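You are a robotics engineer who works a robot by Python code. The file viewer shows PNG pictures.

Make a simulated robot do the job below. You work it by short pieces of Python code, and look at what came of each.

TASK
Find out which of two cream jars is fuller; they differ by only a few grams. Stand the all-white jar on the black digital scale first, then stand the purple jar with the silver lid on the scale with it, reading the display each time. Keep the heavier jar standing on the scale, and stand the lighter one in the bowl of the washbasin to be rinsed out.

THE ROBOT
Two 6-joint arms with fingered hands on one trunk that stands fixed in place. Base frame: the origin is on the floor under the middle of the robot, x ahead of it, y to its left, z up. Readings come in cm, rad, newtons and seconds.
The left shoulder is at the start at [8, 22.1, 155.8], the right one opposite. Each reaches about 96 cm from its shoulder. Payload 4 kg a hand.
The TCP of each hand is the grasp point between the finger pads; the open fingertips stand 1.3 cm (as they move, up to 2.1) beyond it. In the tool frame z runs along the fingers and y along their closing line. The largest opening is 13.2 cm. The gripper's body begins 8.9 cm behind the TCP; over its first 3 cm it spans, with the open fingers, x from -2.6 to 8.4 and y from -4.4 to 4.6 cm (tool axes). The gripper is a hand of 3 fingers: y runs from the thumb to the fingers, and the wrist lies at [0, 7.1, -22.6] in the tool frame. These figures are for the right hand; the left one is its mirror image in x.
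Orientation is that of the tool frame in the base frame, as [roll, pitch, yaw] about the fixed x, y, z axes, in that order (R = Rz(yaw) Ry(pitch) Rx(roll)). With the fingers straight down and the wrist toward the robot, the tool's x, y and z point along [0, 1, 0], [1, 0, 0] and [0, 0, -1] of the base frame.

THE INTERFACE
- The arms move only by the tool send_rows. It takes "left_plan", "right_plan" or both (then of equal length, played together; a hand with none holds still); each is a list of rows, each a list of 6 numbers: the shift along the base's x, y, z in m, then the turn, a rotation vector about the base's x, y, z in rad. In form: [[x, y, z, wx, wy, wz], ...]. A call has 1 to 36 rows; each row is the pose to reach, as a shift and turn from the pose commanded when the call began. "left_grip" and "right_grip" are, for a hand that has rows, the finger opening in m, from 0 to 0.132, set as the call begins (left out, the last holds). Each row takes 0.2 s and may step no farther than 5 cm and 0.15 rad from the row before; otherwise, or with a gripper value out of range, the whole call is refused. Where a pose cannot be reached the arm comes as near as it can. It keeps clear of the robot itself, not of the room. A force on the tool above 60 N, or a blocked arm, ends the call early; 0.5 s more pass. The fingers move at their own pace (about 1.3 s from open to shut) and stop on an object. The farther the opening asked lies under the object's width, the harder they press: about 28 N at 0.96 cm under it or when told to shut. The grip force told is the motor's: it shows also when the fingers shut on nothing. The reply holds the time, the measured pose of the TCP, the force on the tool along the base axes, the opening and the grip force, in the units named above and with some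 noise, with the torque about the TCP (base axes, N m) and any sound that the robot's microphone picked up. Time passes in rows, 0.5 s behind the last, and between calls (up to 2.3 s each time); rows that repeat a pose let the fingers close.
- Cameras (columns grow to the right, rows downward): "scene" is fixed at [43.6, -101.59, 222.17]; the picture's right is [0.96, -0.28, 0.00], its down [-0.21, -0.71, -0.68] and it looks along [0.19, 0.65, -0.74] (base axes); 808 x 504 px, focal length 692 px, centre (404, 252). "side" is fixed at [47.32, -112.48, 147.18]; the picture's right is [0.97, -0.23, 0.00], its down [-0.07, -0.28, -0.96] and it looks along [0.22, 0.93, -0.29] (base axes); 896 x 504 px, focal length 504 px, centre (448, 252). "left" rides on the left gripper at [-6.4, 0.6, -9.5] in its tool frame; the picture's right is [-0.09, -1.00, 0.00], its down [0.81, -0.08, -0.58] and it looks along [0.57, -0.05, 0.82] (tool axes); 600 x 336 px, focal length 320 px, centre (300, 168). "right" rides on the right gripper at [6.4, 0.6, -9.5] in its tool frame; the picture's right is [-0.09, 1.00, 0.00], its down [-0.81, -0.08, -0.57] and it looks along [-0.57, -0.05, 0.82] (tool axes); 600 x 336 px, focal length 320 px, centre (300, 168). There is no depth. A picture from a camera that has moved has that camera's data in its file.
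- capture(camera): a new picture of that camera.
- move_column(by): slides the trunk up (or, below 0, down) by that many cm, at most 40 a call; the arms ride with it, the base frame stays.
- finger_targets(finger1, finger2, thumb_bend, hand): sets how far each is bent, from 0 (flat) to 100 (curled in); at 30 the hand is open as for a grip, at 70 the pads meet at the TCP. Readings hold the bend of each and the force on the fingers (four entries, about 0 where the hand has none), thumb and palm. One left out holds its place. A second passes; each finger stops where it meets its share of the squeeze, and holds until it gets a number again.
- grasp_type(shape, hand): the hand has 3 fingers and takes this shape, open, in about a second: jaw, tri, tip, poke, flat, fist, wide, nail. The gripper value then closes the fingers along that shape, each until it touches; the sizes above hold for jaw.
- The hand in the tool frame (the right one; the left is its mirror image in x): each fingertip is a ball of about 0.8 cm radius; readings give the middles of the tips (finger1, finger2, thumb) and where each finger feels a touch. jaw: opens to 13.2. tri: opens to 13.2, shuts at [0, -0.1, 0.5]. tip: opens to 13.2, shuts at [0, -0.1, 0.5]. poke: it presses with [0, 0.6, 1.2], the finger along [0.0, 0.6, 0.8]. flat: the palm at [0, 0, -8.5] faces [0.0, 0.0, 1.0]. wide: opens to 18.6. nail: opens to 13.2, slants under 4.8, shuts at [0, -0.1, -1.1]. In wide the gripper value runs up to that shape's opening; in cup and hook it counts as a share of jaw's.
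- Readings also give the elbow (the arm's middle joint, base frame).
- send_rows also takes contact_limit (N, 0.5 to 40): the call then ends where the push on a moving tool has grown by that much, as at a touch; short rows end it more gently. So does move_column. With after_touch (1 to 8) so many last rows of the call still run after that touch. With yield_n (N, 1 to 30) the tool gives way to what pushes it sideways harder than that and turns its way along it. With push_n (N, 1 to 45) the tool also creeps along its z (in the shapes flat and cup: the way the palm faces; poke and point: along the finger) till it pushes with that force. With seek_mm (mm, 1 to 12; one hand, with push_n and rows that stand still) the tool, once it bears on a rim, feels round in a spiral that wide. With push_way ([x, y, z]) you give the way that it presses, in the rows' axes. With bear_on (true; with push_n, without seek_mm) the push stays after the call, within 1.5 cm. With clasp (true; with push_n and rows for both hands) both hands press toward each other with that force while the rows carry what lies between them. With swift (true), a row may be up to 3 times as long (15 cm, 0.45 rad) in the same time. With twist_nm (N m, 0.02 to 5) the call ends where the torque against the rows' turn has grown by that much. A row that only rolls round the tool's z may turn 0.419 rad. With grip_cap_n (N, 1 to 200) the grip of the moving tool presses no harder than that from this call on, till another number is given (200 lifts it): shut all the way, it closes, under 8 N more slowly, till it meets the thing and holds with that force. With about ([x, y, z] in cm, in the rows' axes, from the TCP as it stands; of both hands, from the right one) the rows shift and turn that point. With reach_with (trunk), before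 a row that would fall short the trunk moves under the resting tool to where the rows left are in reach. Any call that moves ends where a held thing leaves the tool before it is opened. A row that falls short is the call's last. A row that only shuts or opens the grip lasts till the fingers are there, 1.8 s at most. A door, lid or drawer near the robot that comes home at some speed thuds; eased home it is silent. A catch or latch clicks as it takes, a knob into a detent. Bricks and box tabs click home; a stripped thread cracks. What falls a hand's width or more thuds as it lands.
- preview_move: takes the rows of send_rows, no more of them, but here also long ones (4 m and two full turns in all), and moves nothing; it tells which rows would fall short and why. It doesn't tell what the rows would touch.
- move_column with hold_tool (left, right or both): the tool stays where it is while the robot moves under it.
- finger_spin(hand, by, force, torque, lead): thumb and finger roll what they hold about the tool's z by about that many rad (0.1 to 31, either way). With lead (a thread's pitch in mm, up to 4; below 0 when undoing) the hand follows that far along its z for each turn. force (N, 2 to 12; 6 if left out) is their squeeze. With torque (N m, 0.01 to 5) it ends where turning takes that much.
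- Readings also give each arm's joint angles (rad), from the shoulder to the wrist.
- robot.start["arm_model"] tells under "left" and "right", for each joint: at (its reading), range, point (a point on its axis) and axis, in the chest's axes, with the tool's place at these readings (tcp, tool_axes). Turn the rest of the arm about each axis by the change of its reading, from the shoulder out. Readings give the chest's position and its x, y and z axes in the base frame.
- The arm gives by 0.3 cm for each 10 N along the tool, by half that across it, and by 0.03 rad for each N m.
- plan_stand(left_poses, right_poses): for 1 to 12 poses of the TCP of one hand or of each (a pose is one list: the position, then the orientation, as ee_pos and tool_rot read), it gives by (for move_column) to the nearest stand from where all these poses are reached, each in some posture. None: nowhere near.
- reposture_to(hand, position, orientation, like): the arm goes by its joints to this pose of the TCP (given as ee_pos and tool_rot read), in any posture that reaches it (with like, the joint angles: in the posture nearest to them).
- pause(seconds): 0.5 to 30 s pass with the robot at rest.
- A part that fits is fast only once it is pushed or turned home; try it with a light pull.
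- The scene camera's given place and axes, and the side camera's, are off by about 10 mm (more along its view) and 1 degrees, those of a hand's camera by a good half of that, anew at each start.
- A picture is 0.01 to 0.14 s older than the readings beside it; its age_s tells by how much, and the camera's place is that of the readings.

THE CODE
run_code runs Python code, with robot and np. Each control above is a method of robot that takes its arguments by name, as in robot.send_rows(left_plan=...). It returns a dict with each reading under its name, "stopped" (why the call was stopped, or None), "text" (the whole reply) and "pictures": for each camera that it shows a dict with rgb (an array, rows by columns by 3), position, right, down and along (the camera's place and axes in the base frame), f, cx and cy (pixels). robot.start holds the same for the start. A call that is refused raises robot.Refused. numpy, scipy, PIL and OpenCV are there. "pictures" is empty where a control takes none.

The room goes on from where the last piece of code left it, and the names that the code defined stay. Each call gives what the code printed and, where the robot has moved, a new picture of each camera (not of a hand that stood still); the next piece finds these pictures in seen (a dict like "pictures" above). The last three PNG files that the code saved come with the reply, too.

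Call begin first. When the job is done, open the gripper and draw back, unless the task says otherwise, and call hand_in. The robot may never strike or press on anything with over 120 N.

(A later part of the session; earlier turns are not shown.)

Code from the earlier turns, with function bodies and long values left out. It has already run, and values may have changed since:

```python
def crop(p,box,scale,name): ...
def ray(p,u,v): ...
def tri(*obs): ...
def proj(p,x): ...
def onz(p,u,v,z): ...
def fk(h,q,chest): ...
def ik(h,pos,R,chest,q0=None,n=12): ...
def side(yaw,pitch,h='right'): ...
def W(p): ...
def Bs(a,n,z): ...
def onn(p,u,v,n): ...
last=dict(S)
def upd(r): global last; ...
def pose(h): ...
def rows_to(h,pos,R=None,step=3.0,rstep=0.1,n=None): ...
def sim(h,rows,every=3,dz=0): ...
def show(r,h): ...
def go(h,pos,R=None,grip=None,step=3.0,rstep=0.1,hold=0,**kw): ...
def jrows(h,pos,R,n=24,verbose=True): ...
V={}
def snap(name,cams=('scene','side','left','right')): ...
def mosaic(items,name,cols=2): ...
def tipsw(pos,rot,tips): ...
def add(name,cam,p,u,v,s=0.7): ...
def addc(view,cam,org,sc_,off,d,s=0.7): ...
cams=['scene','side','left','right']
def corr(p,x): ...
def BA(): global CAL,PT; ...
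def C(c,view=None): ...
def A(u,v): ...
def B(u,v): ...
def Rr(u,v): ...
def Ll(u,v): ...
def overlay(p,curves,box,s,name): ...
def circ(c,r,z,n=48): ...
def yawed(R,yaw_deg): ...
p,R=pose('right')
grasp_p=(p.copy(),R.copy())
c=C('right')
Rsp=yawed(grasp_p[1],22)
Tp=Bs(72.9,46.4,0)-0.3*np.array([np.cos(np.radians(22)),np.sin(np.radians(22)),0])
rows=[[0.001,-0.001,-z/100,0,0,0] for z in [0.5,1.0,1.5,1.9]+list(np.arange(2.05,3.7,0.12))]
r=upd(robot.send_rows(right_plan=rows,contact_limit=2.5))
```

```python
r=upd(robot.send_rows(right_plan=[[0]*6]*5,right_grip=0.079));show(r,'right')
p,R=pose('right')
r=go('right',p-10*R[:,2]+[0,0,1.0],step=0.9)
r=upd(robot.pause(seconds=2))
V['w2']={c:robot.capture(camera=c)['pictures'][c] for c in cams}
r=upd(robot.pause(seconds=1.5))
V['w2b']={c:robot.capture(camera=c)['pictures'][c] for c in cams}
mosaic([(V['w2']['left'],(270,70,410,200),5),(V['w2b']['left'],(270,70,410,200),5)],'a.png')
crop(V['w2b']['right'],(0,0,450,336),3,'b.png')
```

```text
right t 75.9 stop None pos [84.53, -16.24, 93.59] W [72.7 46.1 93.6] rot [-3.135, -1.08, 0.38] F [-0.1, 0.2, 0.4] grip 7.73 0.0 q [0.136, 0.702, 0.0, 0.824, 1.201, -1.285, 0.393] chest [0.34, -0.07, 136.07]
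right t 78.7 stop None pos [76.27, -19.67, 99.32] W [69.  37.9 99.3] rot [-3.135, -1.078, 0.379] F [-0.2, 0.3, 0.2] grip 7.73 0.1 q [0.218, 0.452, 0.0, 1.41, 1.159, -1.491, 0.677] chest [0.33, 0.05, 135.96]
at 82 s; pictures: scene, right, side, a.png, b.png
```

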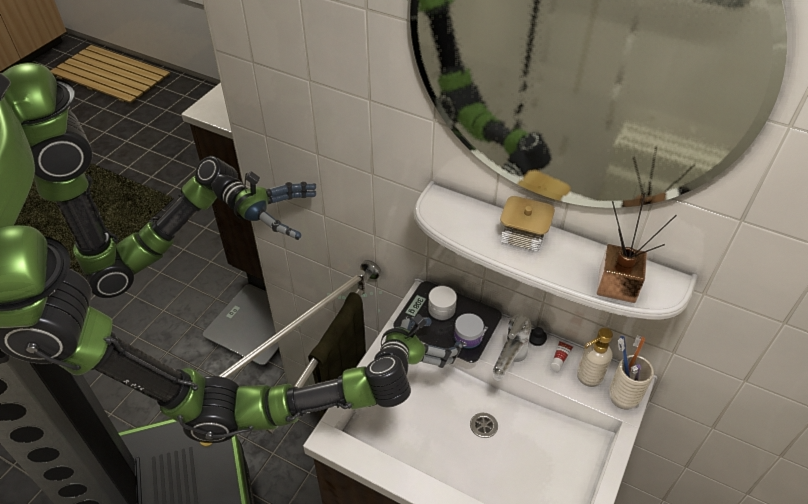

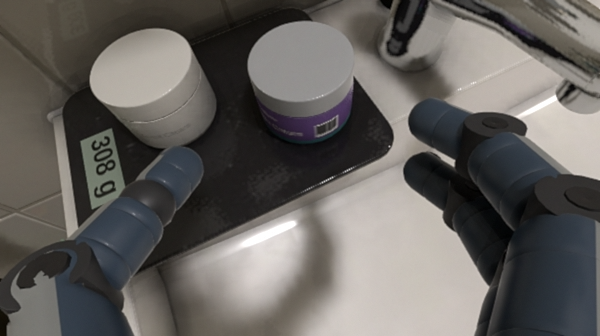

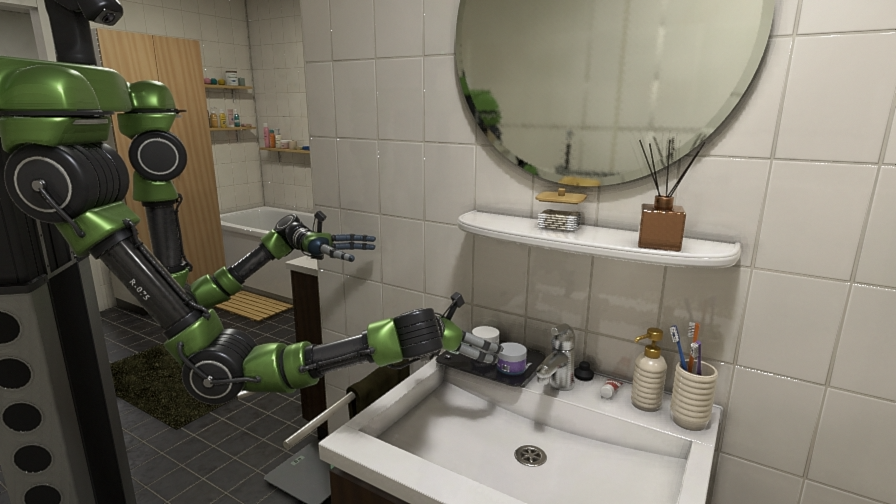

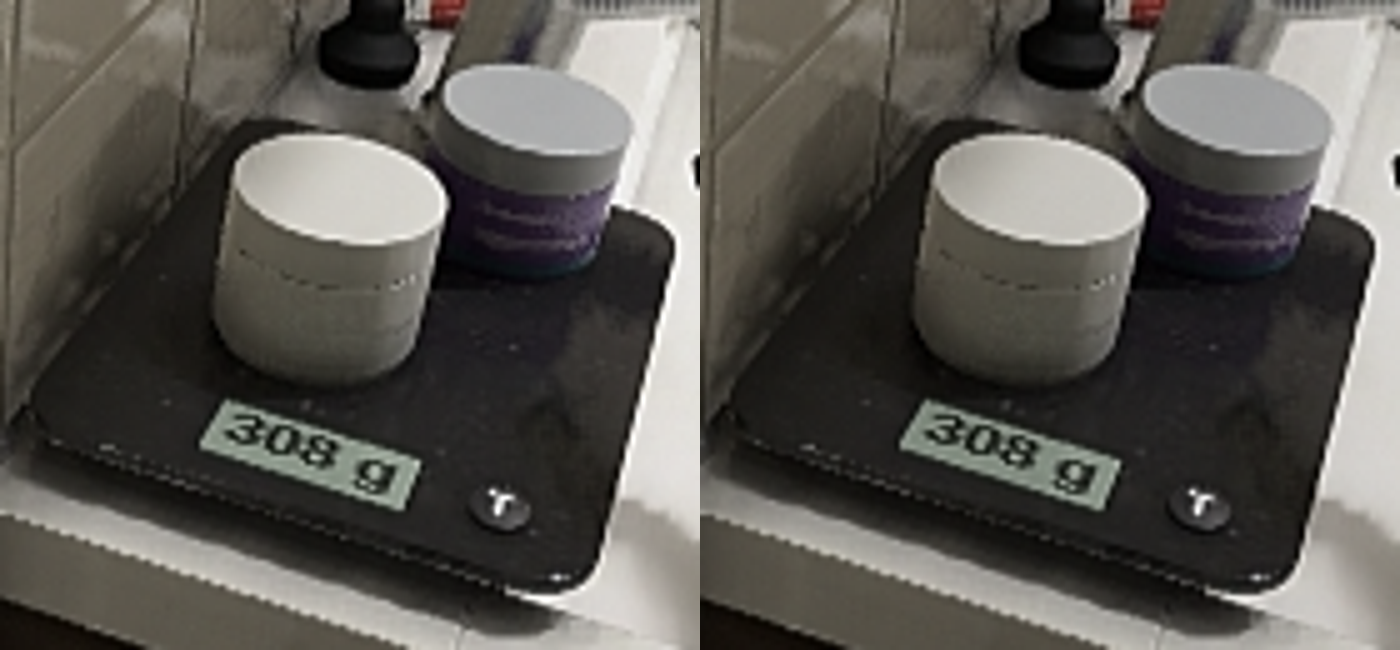

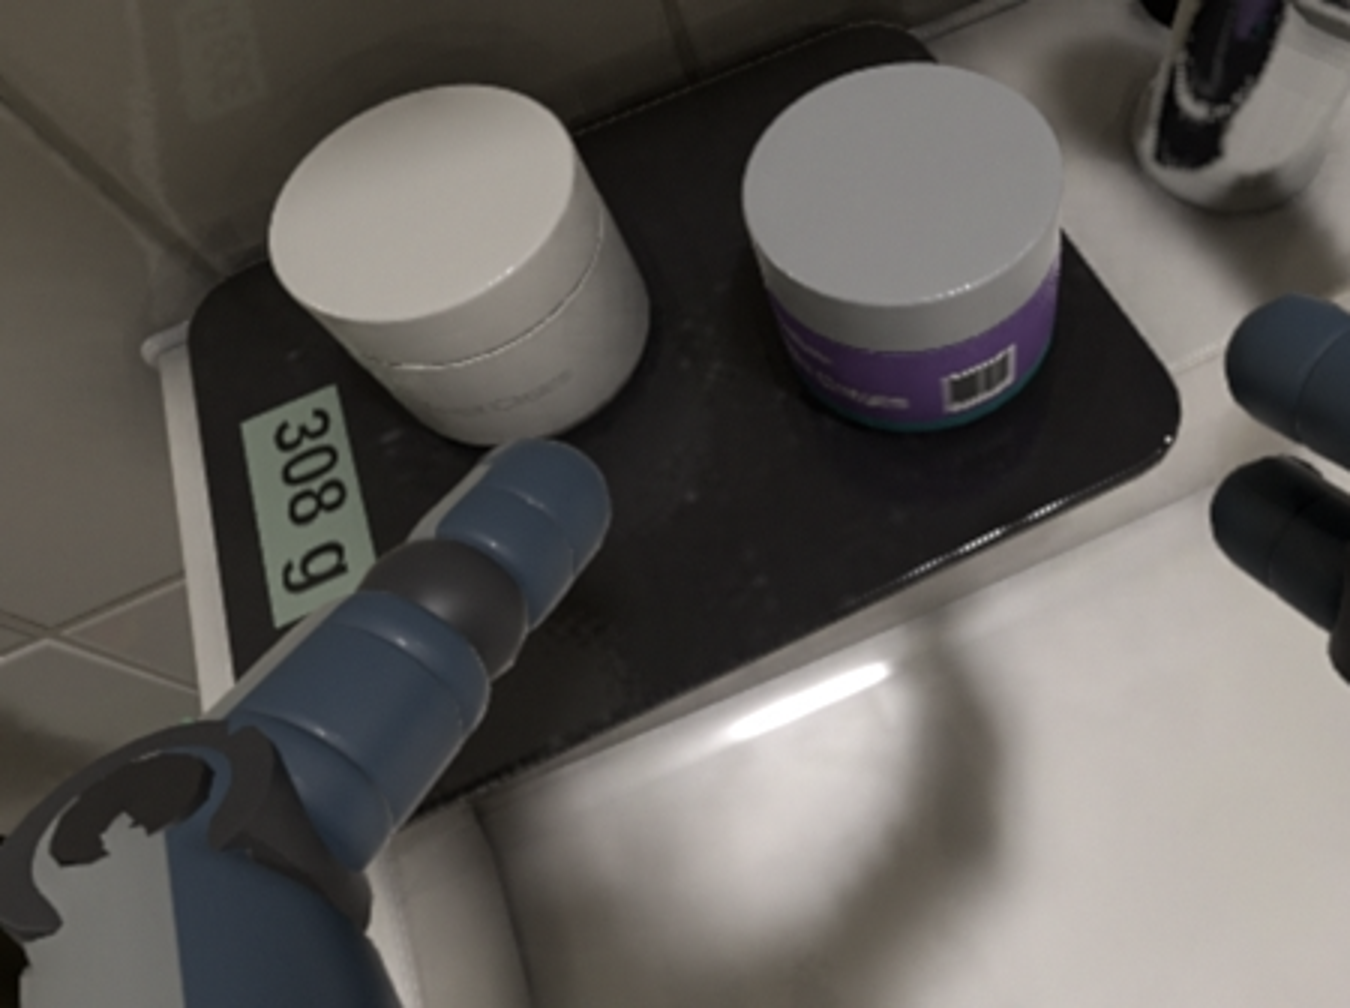

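```python
c=C('right','w2b')
rim=[onz(c,u/3,v/3,95.5) for u,v in [(744,195),(1062,172),(905,63),(900,303)]]
Jp2=np.mean(rim,axis=0);print('purple',Jp2,W(Jp2),[np.linalg.norm(x-Jp2).round(2) for x in rim])
sc=C('scene','v2');sd=C('side','v2')
crop(sc,(290,300,680,504),3.5,'a.png');crop(sd,(310,340,740,504),3.3,'b.png')
for dz in [0,-4]:
  ch=np.array(last['chest position'])+[0,0,dz]
  for nm,pos,yw in [('scale',np.r_[Jp2[:2],93.6],18),('bowl hi',Bs(82,24,100),-15),('bowl',Bs(82,24,84.5),-15)]:
    s=ik('right',pos,side(yw,45),ch,q0=last['right_joint angles'],n=1)
    print(dz,nm,[(q.round(2),fk('right',q,ch)[2][3].round(),W(fk('right',q,ch)[2][5])) for q in s])
```

```text
purple [ 84.708 -15.875  95.5  ] [72.5 46.5 95.5] [np.float64(3.25), np.float64(3.21), np.float64(3.4), np.float64(3.14)]
0 scale [(array([ 0.09,  0.82,  0.  ,  0.76,  0.98, -1.32,  0.74]), array([ 38., -25., 113.]), array([ 71.1,  29.1, 109.6]))]
0 bowl hi [(array([ 0.36,  0.52,  0.  ,  1.47,  0.79, -1.36,  1.26]), array([ 28., -30., 105.]), array([ 71.2,  10.2, 116. ]))]
0 bowl [(array([ 0.36,  0.47,  0.  ,  1.09,  0.91, -1.08,  0.92]), array([ 27., -29., 104.]), array([ 71.2,  10.2, 100.5]))]
-4 scale [(array([ 0.09,  0.81,  0.  ,  0.89,  0.95, -1.39,  0.85]), array([ 37., -25., 109.]), array([ 71.1,  29.1, 109.6]))]
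-4 bowl hi [(array([ 0.36,  0.56,  0.  ,  1.53,  0.78, -1.43,  1.33]), array([ 29., -30., 102.]), array([ 71.2,  10.2, 116. ]))]
-4 bowl [(array([ 0.36,  0.47,  0.  ,  1.22,  0.86, -1.15,  1.03]), array([ 27., -29., 100.]), array([ 71.2,  10.2, 100.5]))]
at 82 s; pictures: a.png, b.png
```

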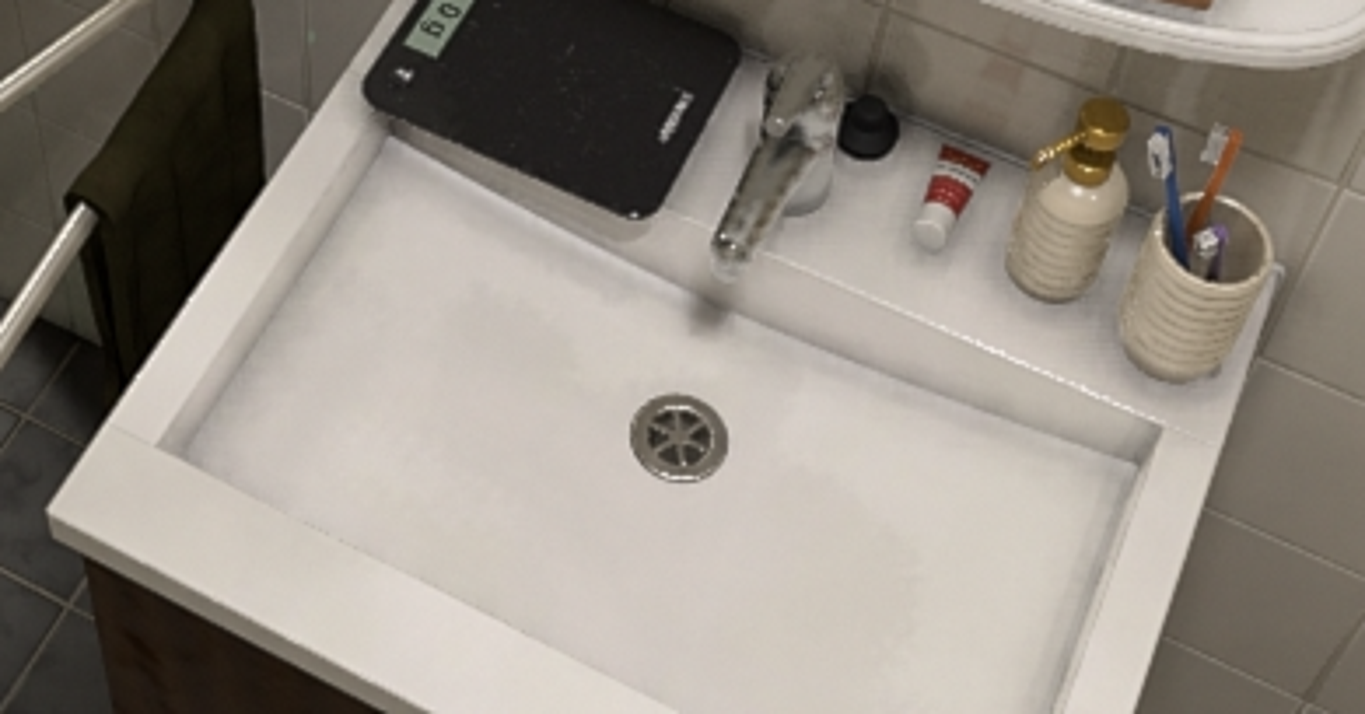

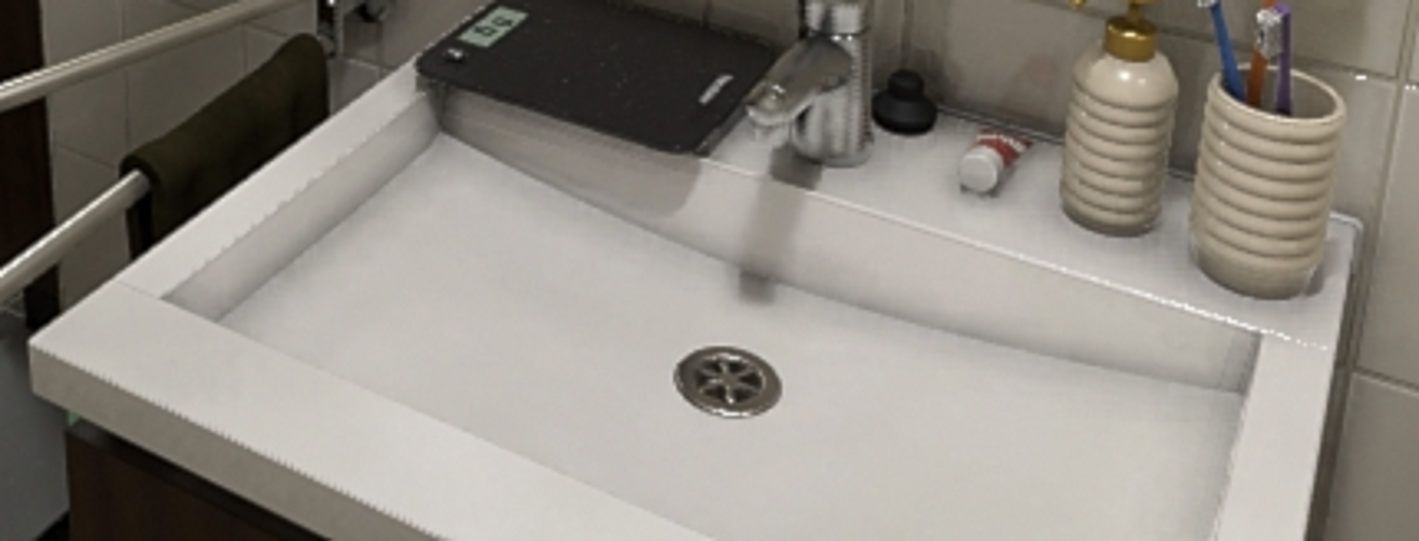

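```python
def SA(u,v): return (sc,290+u/3.5,300+v/3.5)
def SB(u,v): return (sd,310+u/3.3,340+v/3.3)
for nm,a,b in [('floor bl',(388,138),(442,133)),('floor br',(1138,466),(1243,393)),('rim br',(1161,425),(1259,331)),('rim fl',(158,446),(162,298))]:
    x,e=tri(SA(*a),SB(*b));print(nm,W(x),e)
print('floor profile',[W(onn(*SB(u,v),42.3)) for u,v in [(442,133),(560,190),(700,250),(800,283),(900,316),(1050,355),(1243,393)]])
print('front rim',[W(onz(*SA(u,v),89)) for u,v in [(350,545),(660,712)]])
Rq=side(19,44)
Jq=np.r_[Jp2[:2],93.3]
Gq=Jq-0.45*Rq[:,2]
r=go('right',Gq-6.5*Rq[:,2],Rq,step=1.2,rstep=0.05,hold=2)
cur=[(circ(Jq,3.2,95.5),(255,0,0)),(circ(Jq,3.2,90.7),(0,160,0))]
cur.append(([Gq+Rq@(np.array(t)+[0,0,-k]) for t in last['right_fingertips'] for k in range(0,7)],(0,255,255)))
overlay(corr(robot.capture(camera='right')['pictures']['right'],CAL['right']),cur,(40,0,520,260),3,'a.png')
```

```text
floor bl [57.4 42.4 85.1] [0.11, 0.11]
floor br [110.1  40.7  85.6] [0.0, 0.0]
rim br [110.4  42.   88.9] [0.03, 0.03]
rim fl [56.2 13.3 88.9] [0.01, 0.01]
floor profile [array([57.6, 42.3, 85.2]), array([67.1, 42.3, 83.6]), array([77.4, 42.3, 82.5]), array([84.3, 42.3, 82.4]), array([90.8, 42.3, 82.4]), array([99.7, 42.3, 83. ]), array([110.1,  42.3,  84.5])]
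front rim [array([69.6, 12.8, 89. ]), array([89.7, 11.7, 89. ])]
right t 83.9 stop None pos [79.98, -17.51, 98.2] W [70.2 42.  98.2] rot [3.132, -0.809, 0.344] F [-0.1, -0.1, -0.2] grip 7.73 0.1 q [0.127, 0.63, 0.0, 1.227, 0.962, -1.517, 0.92] chest [0.35, 0.03, 135.99]
at 84 s; pictures: scene, right, side, a.png
```

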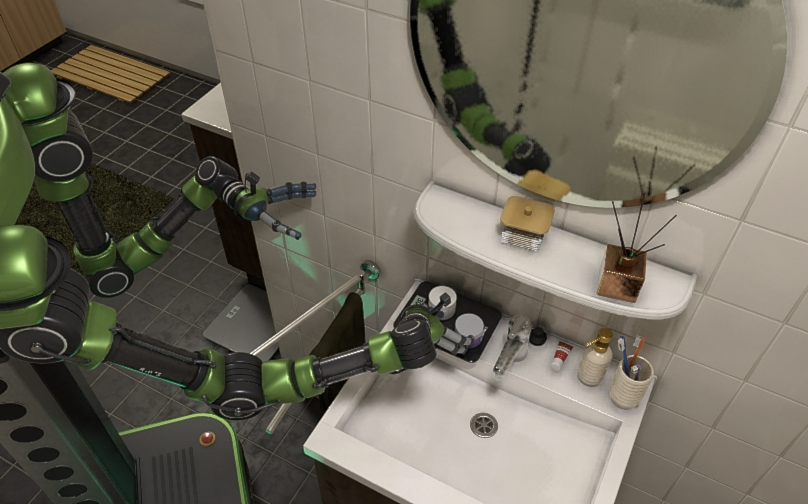

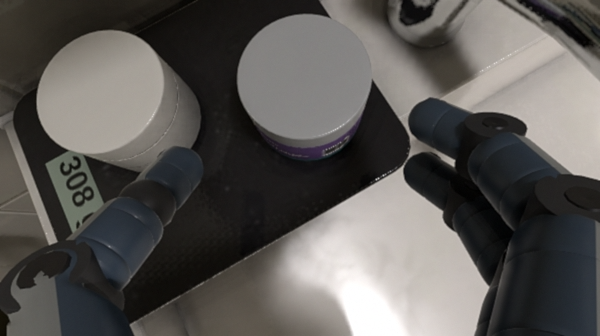

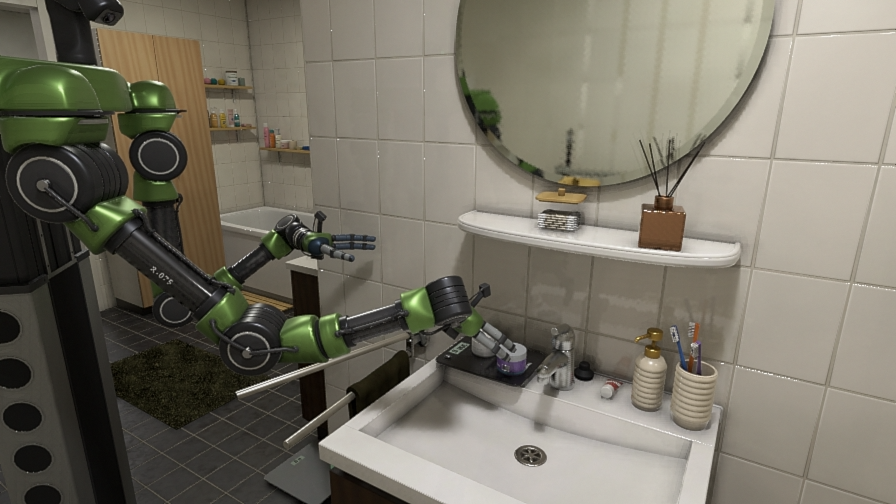

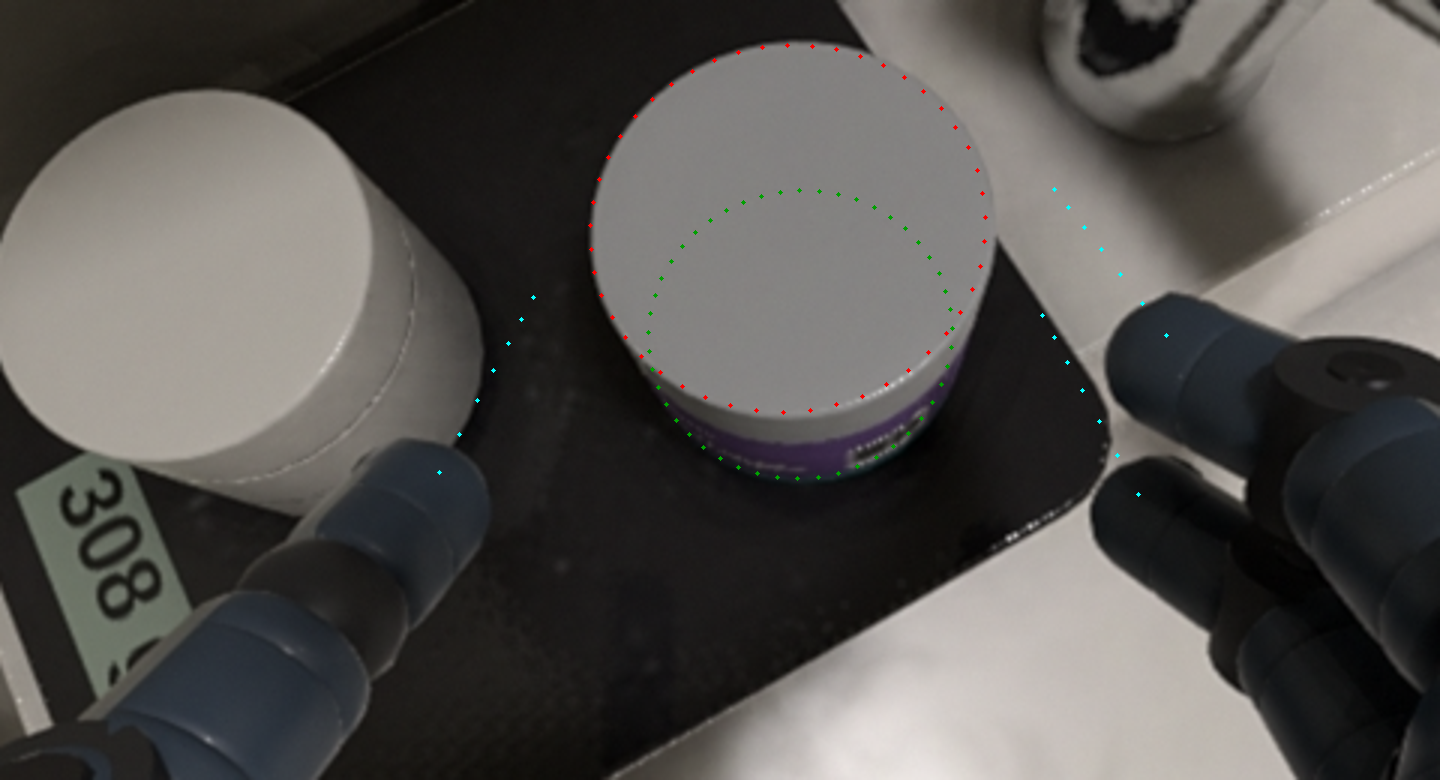

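```python
Gq=Gq+np.array([0.05,-0.05,0])
r=go('right',Gq,Rq,step=0.6,contact_limit=4,hold=1)
print(r['right_finger forces'])
crop(robot.capture(camera='right')['pictures']['right'],(0,0,600,336),2,'a.png')
if r['stopped'] is None:
    r=upd(robot.send_rows(right_plan=[[0,0,0,0,0,0]]*7,right_grip=0.045,grip_cap_n=15))
    show(r,'right');print(r['right_finger forces'],r.get('right_touch'),r.get('right_mean force'))
crop(robot.capture(camera='left')['pictures']['left'],(250,40,470,220),4,'b.png')
```

```text
right t 87.0 stop None pos [84.49, -16.12, 93.37] W [72.6 46.1 93.4] rot [3.14, -0.803, 0.33] F [0.0, 0.3, -0.4] grip 7.73 0.1 q [0.093, 0.782, 0.0, 0.822, 0.984, -1.346, 0.737] chest [0.37, 0.03, 135.99]
[0.0, 0.1, 0.0, 0.1, 0.0, 0.0]
right t 89.2 stop None pos [84.48, -16.13, 93.34] W [72.6 46.1 93.3] rot [3.139, -0.801, 0.333] F [-0.8, 0.3, 0.7] grip 5.64 15.2 q [0.093, 0.78, 0.0, 0.822, 0.983, -1.346, 0.737] chest [0.37, 0.03, 135.99]
[7.0, 7.4, 0.0, 0.0, 14.7, 0.0] [[1.13, 3.06, 0.29], [-1.11, 3.2, 0.6], [-0.04, -3.02, 0.27]] [-0.06, 0.01, -0.04]
at 89 s; pictures: scene, right, side, a.png, b.png
```

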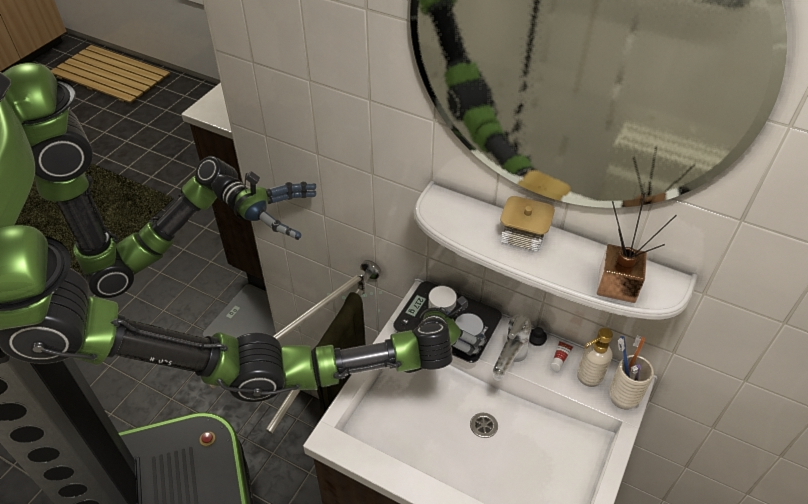

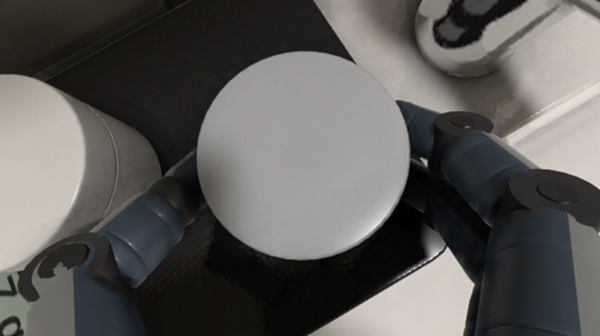

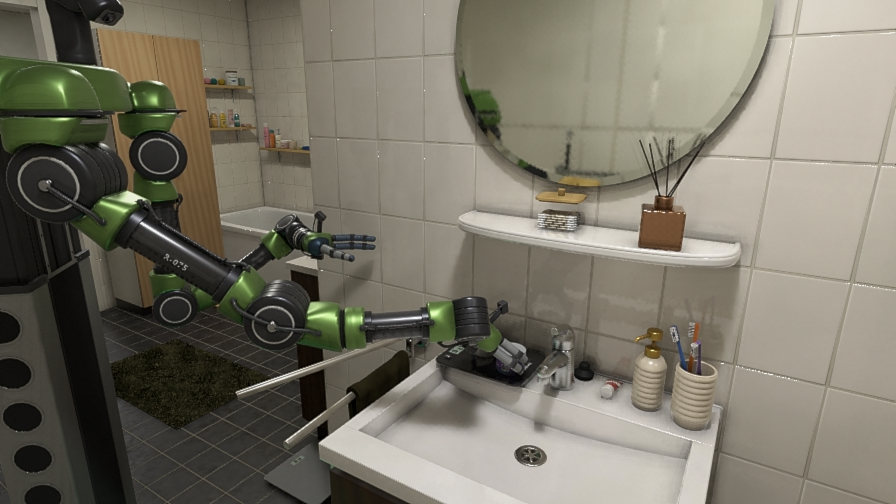

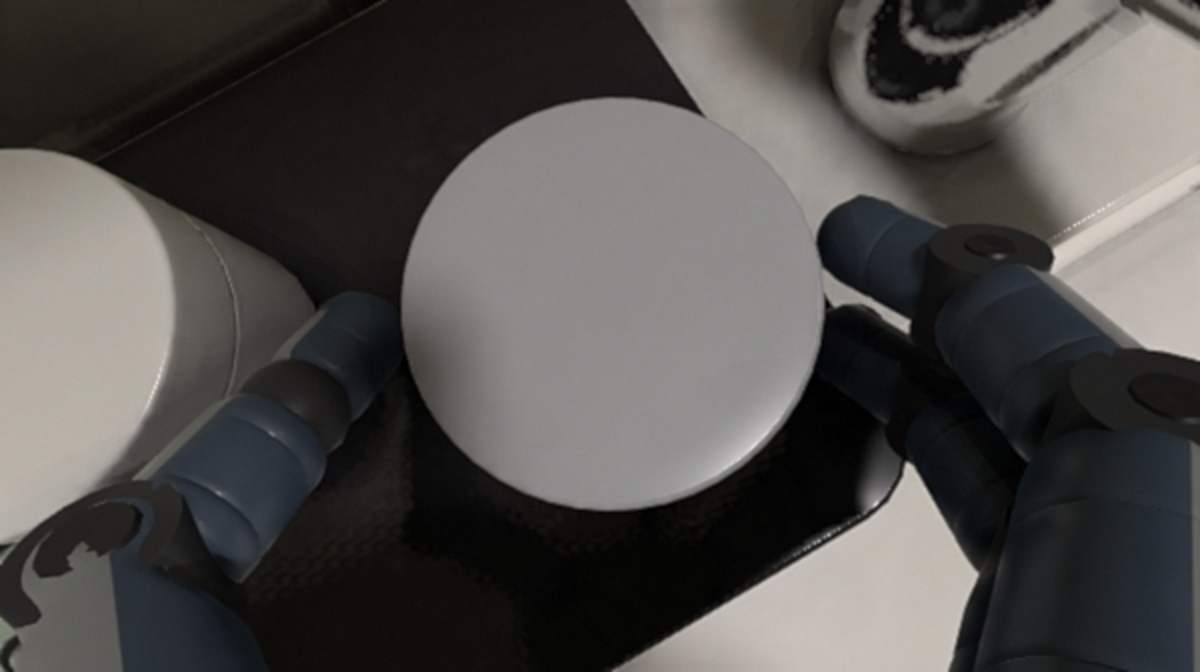

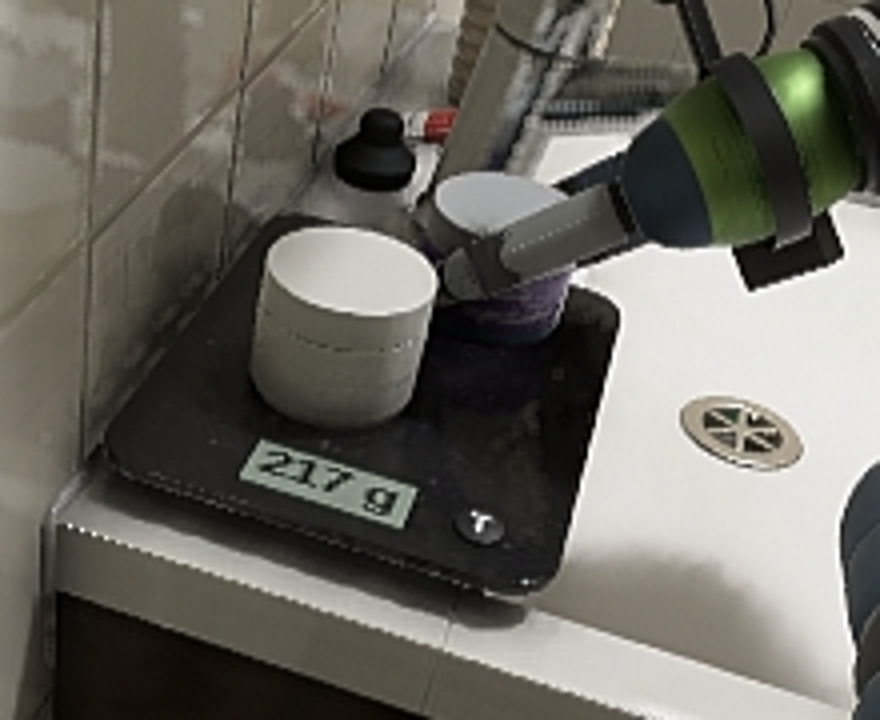

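```python
p,R=pose('right');grasp_q=(p.copy(),R.copy())
r=go('right',p+[-0.3,-0.3,3],step=0.8,hold=2)
print(r.get('right_mean force'),r['right_finger forces'])
Rb=yawed(grasp_q[1],-12)
if r['stopped'] is None and r['right_grasp_force']>10:
    r=go('right',Bs(71,26,97),yawed(grasp_q[1],10),step=1.5)
    rows=rows_to('right',Bs(82.5,23.5,92),Rb);sim('right',rows,every=1)
    r=go('right',Bs(82.5,23.5,92),Rb,step=1.3,rstep=0.05,hold=2)
crop(robot.capture(camera='left')['pictures']['left'],(260,0,600,240),4,'a.png')
```

```text
right t 90.5 stop None pos [84.09, -16.28, 96.39] W [72.4 45.7 96.4] rot [3.14, -0.8, 0.33] F [-0.6, -0.1, -0.9] grip 5.64 14.8 q [0.098, 0.759, 0.0, 0.949, 0.967, -1.408, 0.824] chest [0.38, 0.02, 135.99]
[0.25, 0.07, -1.67] [7.0, 7.3, 0.1, 0.0, 14.6, 0.0]
right t 93.8 stop None pos [69.59, -29.83, 96.91] W [71.1 26.  96.9] rot [-3.136, -0.8, 0.169] F [0.1, 0.1, -2.3] grip 5.64 14.3 q [0.36, 0.368, 0.0, 1.62, 0.991, -1.651, 1.002] chest [0.17, -0.06, 136.0]
0 [ 0.37  0.4   0.    1.54  0.96 -1.57  1.  ] tcp [73.4 25.5 95.9] elb [ 37.3  -4.  102.9] wr [ 68.1   8.6 111.6]
1 [ 0.37  0.41  0.    1.49  0.94 -1.5   1.  ] tcp [75.6 25.  94.9] elb [ 37.9  -4.  103.2] wr [ 69.    8.6 110.7]
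2 [ 0.38  0.44  0.    1.42  0.92 -1.42  1.01] tcp [77.9 24.5 94. ] elb [ 38.6  -3.8 103.6] wr [ 70.1   8.6 109.7]
3 [ 0.38  0.46  0.    1.35  0.9  -1.34  1.02] tcp [80.2 24.  93. ] elb [ 39.4  -3.6 104.1] wr [ 71.1   8.8 108.7]
4 [ 0.39  0.49  0.    1.28  0.88 -1.25  1.03] tcp [82.4 23.5 92. ] elb [ 40.3  -3.3 104.7] wr [ 72.3   9.  107.7]
right t 96.5 stop None pos [76.36, -39.3, 92.19] W [82.5 23.7 92.2] rot [3.137, -0.799, -0.204] F [-0.5, 0.7, -1.7] grip 5.64 14.7 q [0.387, 0.476, 0.0, 1.309, 0.869, -1.264, 1.04] chest [0.22, -0.05, 136.0]
at 96 s; pictures: scene, right, side, a.png
```

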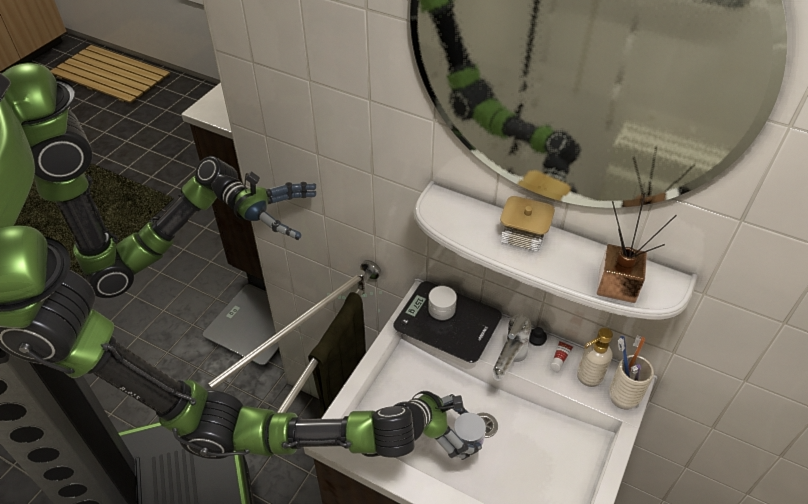

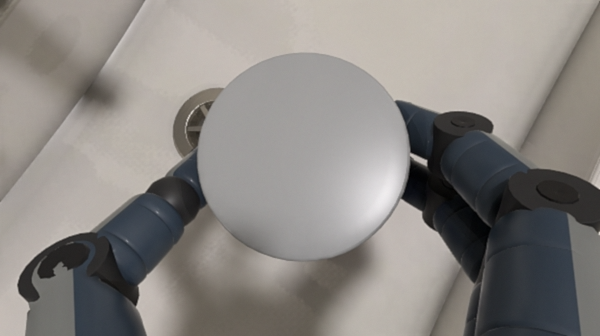

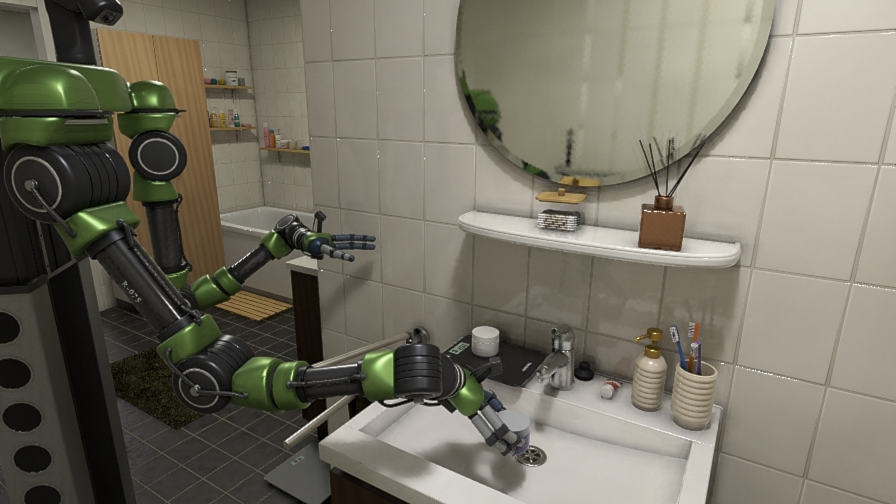

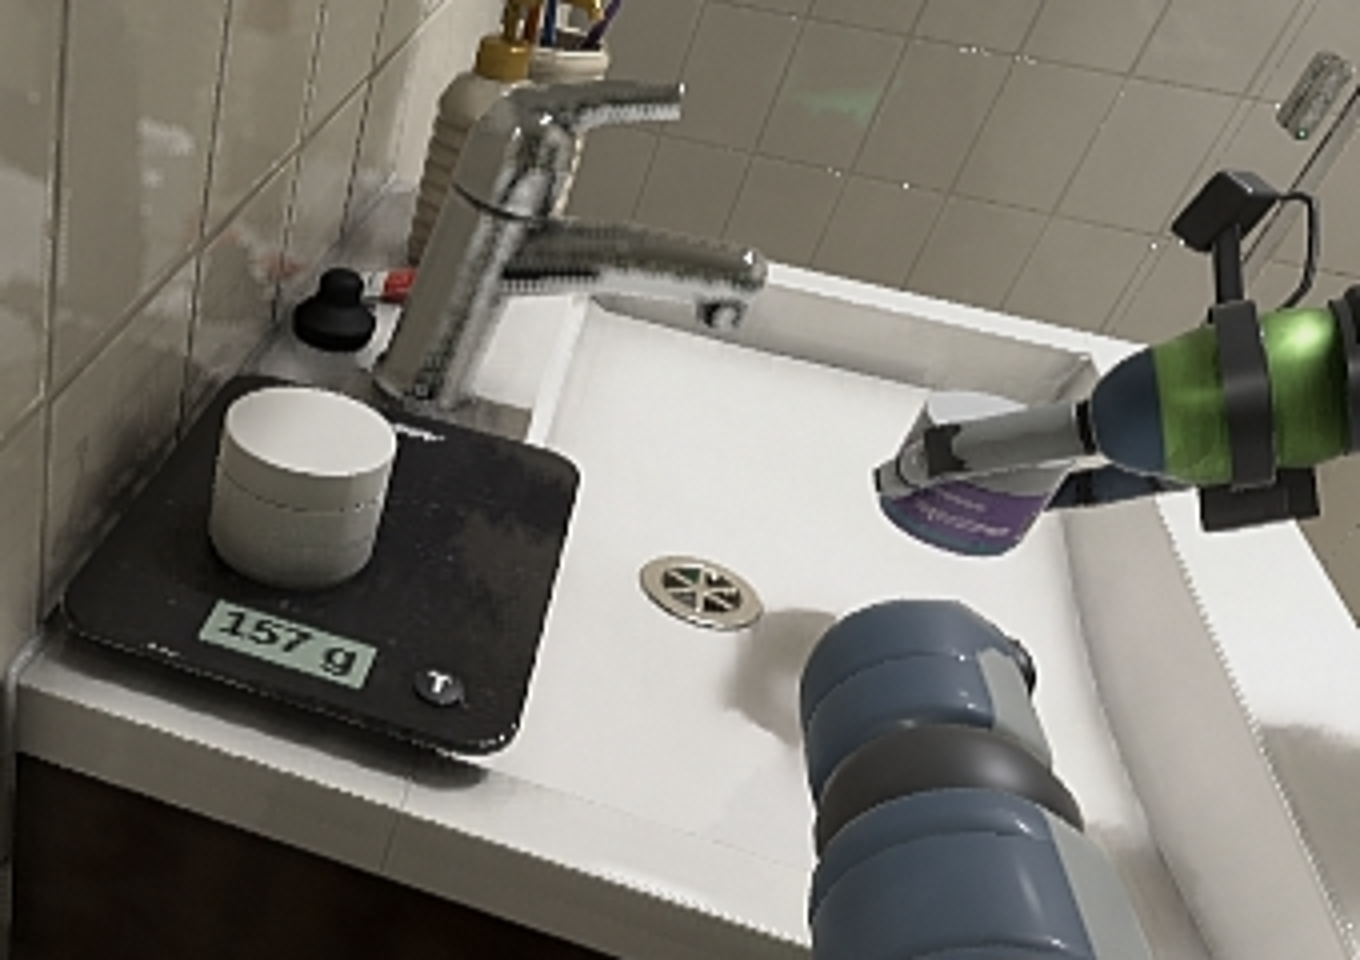

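```python
r=go('right',Bs(82.7,24.2,87.0),Rb,step=0.6,contact_limit=4)
if r['stopped'] is None:
    rows=[[0,0,-z/100,0,0,0] for z in np.arange(0.13,3.9,0.13)]
    r=upd(robot.send_rows(right_plan=rows,contact_limit=2.5));show(r,'right')
print(r['right_finger forces'],r['right_moment'])
crop(robot.capture(camera='left')['pictures']['left'],(380,60,600,240),5,'a.png')
crop(robot.capture(camera='side')['pictures']['side'],(380,360,600,504),5,'b.png')
```

```text
right t 99.2 stop None pos [76.7, -39.24, 87.06] W [82.7 24.  87.1] rot [3.135, -0.804, -0.205] F [0.2, -0.2, -1.4] grip 5.64 15.2 q [0.382, 0.48, 0.0, 1.155, 0.915, -1.162, 0.915] chest [0.41, -0.01, 135.99]
right t 104.5 stop stopped in row 24 (right hand): the force on the tool changed by as much as was asked; the commanded pose now lies on the row's line, as far along as the tool got pos [76.6, -39.22, 84.35] W [82.6 23.9 84.4] rot [3.136, -0.802, -0.204] F [-0.2, 0.6, -1.2] grip 5.63 15.0 q [0.384, 0.485, 0.0, 1.07, 0.944, -1.115, 0.841] chest [0.41, -0.01, 135.99]
[7.2, 7.7, 0.0, 0.1, 14.7, 0.0] [0.06, 0.02, 0.05]
at 104 s; pictures: scene, right, side, a.png, b.png
```

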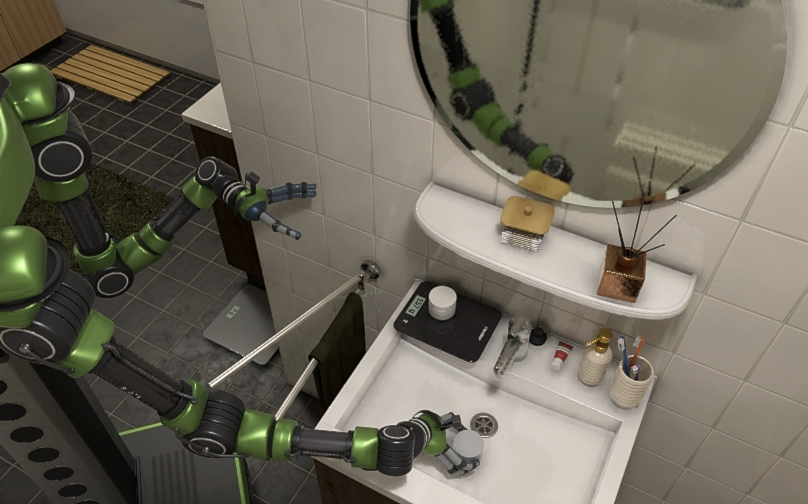

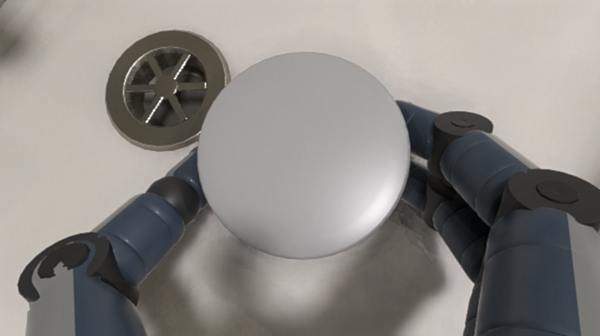

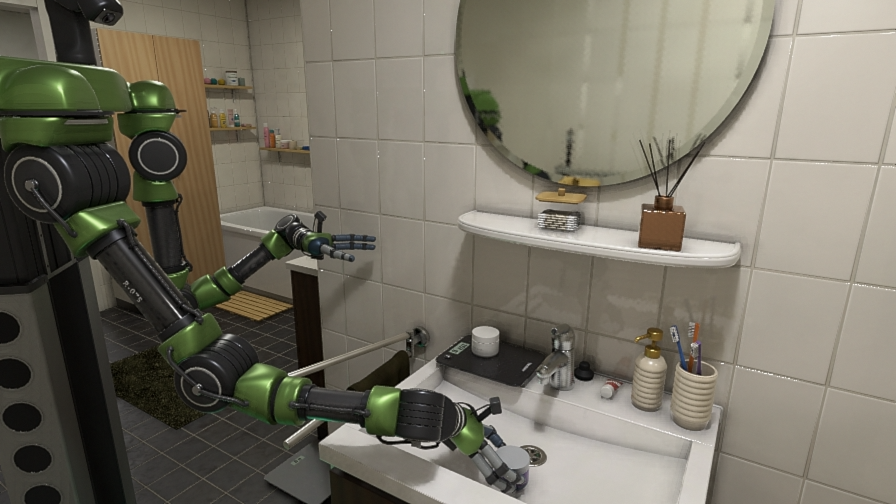

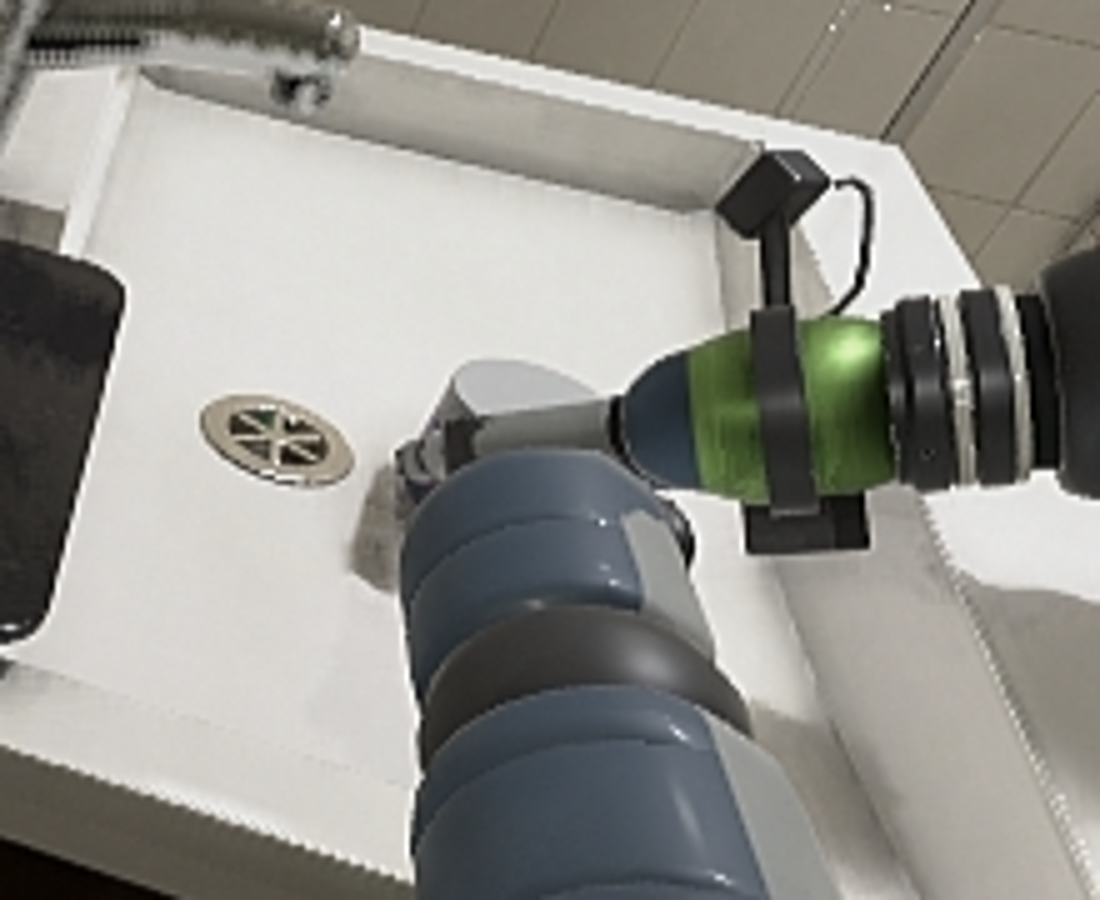

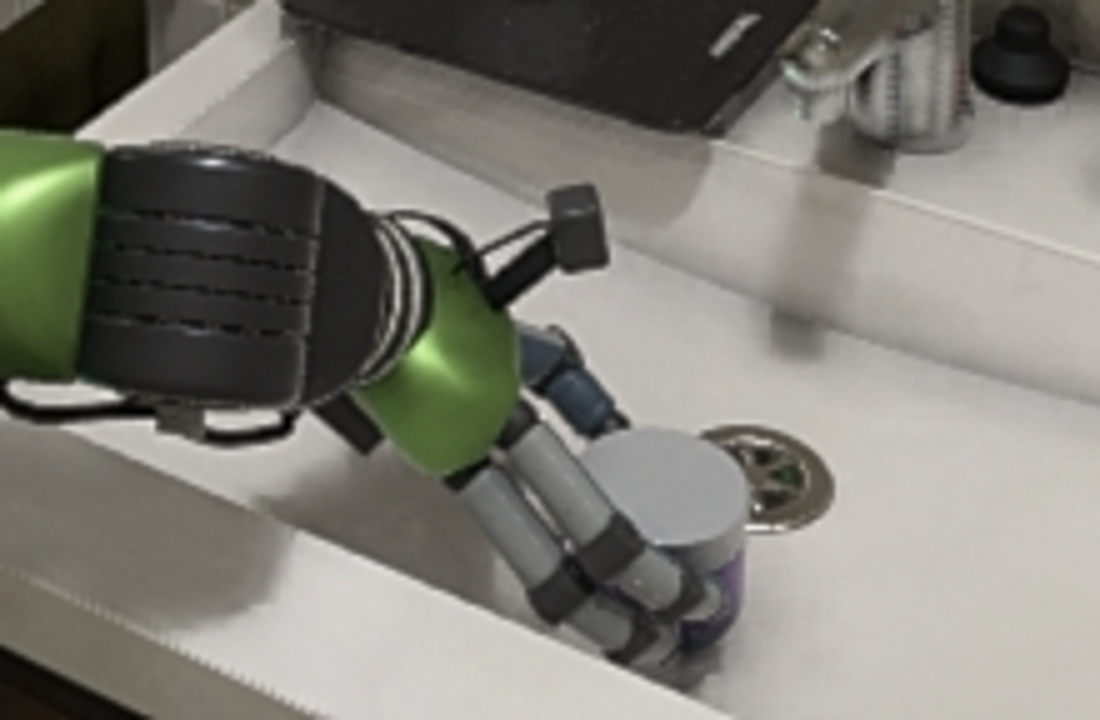

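```python
r=upd(robot.pause(seconds=1.0));print(r['right_mean force'],r['right_ee_pos'])
for i in range(3):
    if r['right_mean force'][2]>-0.5: break
    r=upd(robot.send_rows(right_plan=[[0,0,-0.0007,0,0,0]]*4));print(r['right_mean force'],r['right_ee_pos'])
```

```text
[0.12, -0.26, -0.13] [76.55, -39.15, 84.24]
at 105 s; pictures: scene, side
```

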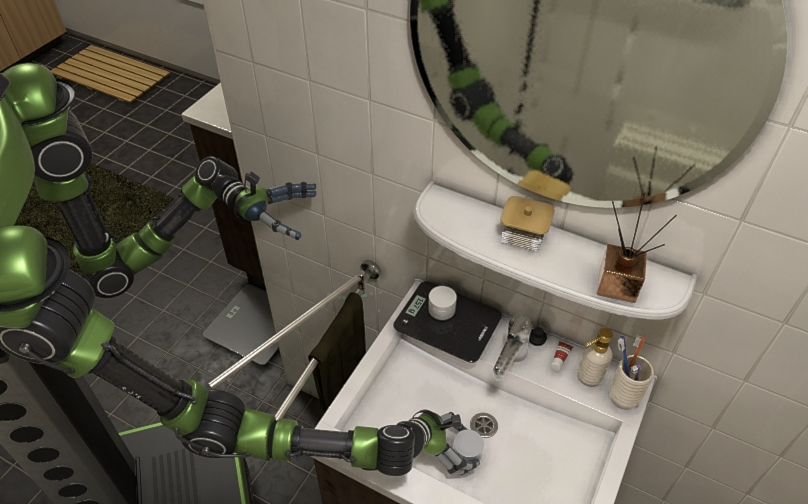

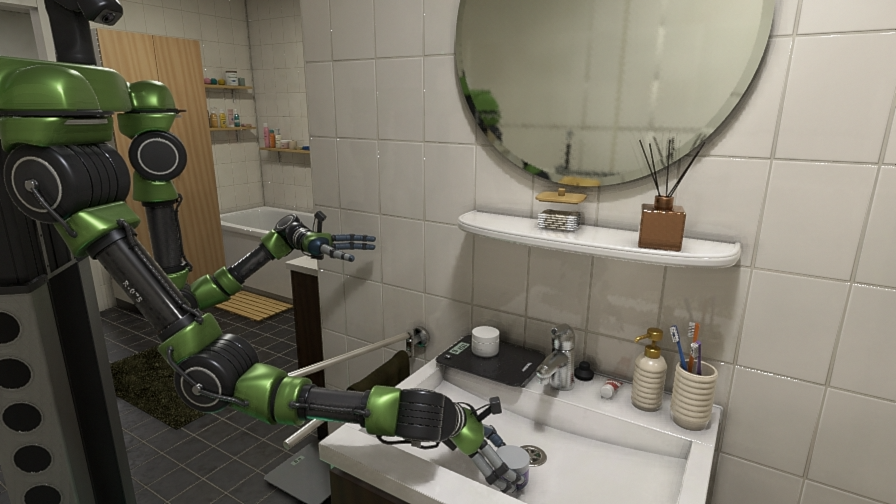

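```python
r=upd(robot.send_rows(right_plan=[[0]*6]*5,right_grip=0.085));show(r,'right')
p,R=pose('right')
r=go('right',p-5*R[:,2]+[0,0,5],step=1.0)
crop(robot.capture(camera='right')['pictures']['right'],(0,0,600,336),2,'a.png')
p,R=pose('right')
r=go('right',p+[-3,1,6],step=2.0)
r=upd(robot.move_column(by=12));show(r,'right')
r=go('right',[62,-28,112],side(0,32),step=2.0,grip=0.132)
r=upd(robot.pause(seconds=3))
F={c:robot.capture(camera=c)['pictures'][c] for c in cams}
crop(F['side'],(410,170,760,504),3.5,'b.png')
crop(F['left'],(250,60,560,280),4,'c.png')
```

```text
right t 107.5 stop None pos [76.55, -39.13, 84.24] W [82.5 24.  84.2] rot [3.132, -0.804, -0.201] F [-0.4, 0.6, -0.3] grip 8.43 0.1 q [0.382, 0.483, 0.0, 1.07, 0.944, -1.112, 0.84] chest [0.39, 0.0, 135.99]
right t 109.9 stop None pos [72.98, -38.59, 92.72] W [79.6 21.9 92.7] rot [3.132, -0.804, -0.201] F [0.8, -0.4, 0.0] grip 8.43 0.0 q [0.396, 0.382, 0.0, 1.471, 0.86, -1.309, 1.082] chest [0.36, 0.01, 135.99]
right t 111.1 stop None pos [70.14, -37.4, 98.72] W [76.7 20.8 98.7] rot [3.132, -0.804, -0.203] F [0.2, -0.5, 0.6] grip 8.43 0.1 q [0.396, 0.349, 0.0, 1.702, 0.831, -1.44, 1.234] chest [0.18, -0.1, 136.05]
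right t 112.9 stop None pos [70.26, -37.39, 110.64] W [ 76.8  20.9 110.6] rot [3.135, -0.804, -0.205] F [-1.2, 0.0, 0.2] grip 8.43 0.0 q [0.396, 0.349, 0.0, 1.703, 0.831, -1.443, 1.236] chest [0.26, -0.05, 147.86]
right t 114.9 stop None pos [61.94, -27.86, 111.98] W [ 64.2  22.1 112. ] rot [3.138, -1.01, 0.006] F [-0.4, -0.4, 0.0] grip 13.13 0.0 q [0.358, 0.04, 0.0, 2.046, 0.993, -1.438, 1.028] chest [0.24, -0.02, 147.83]
at 118 s; pictures: scene, right, left, side, a.png, b.png, c.png
```

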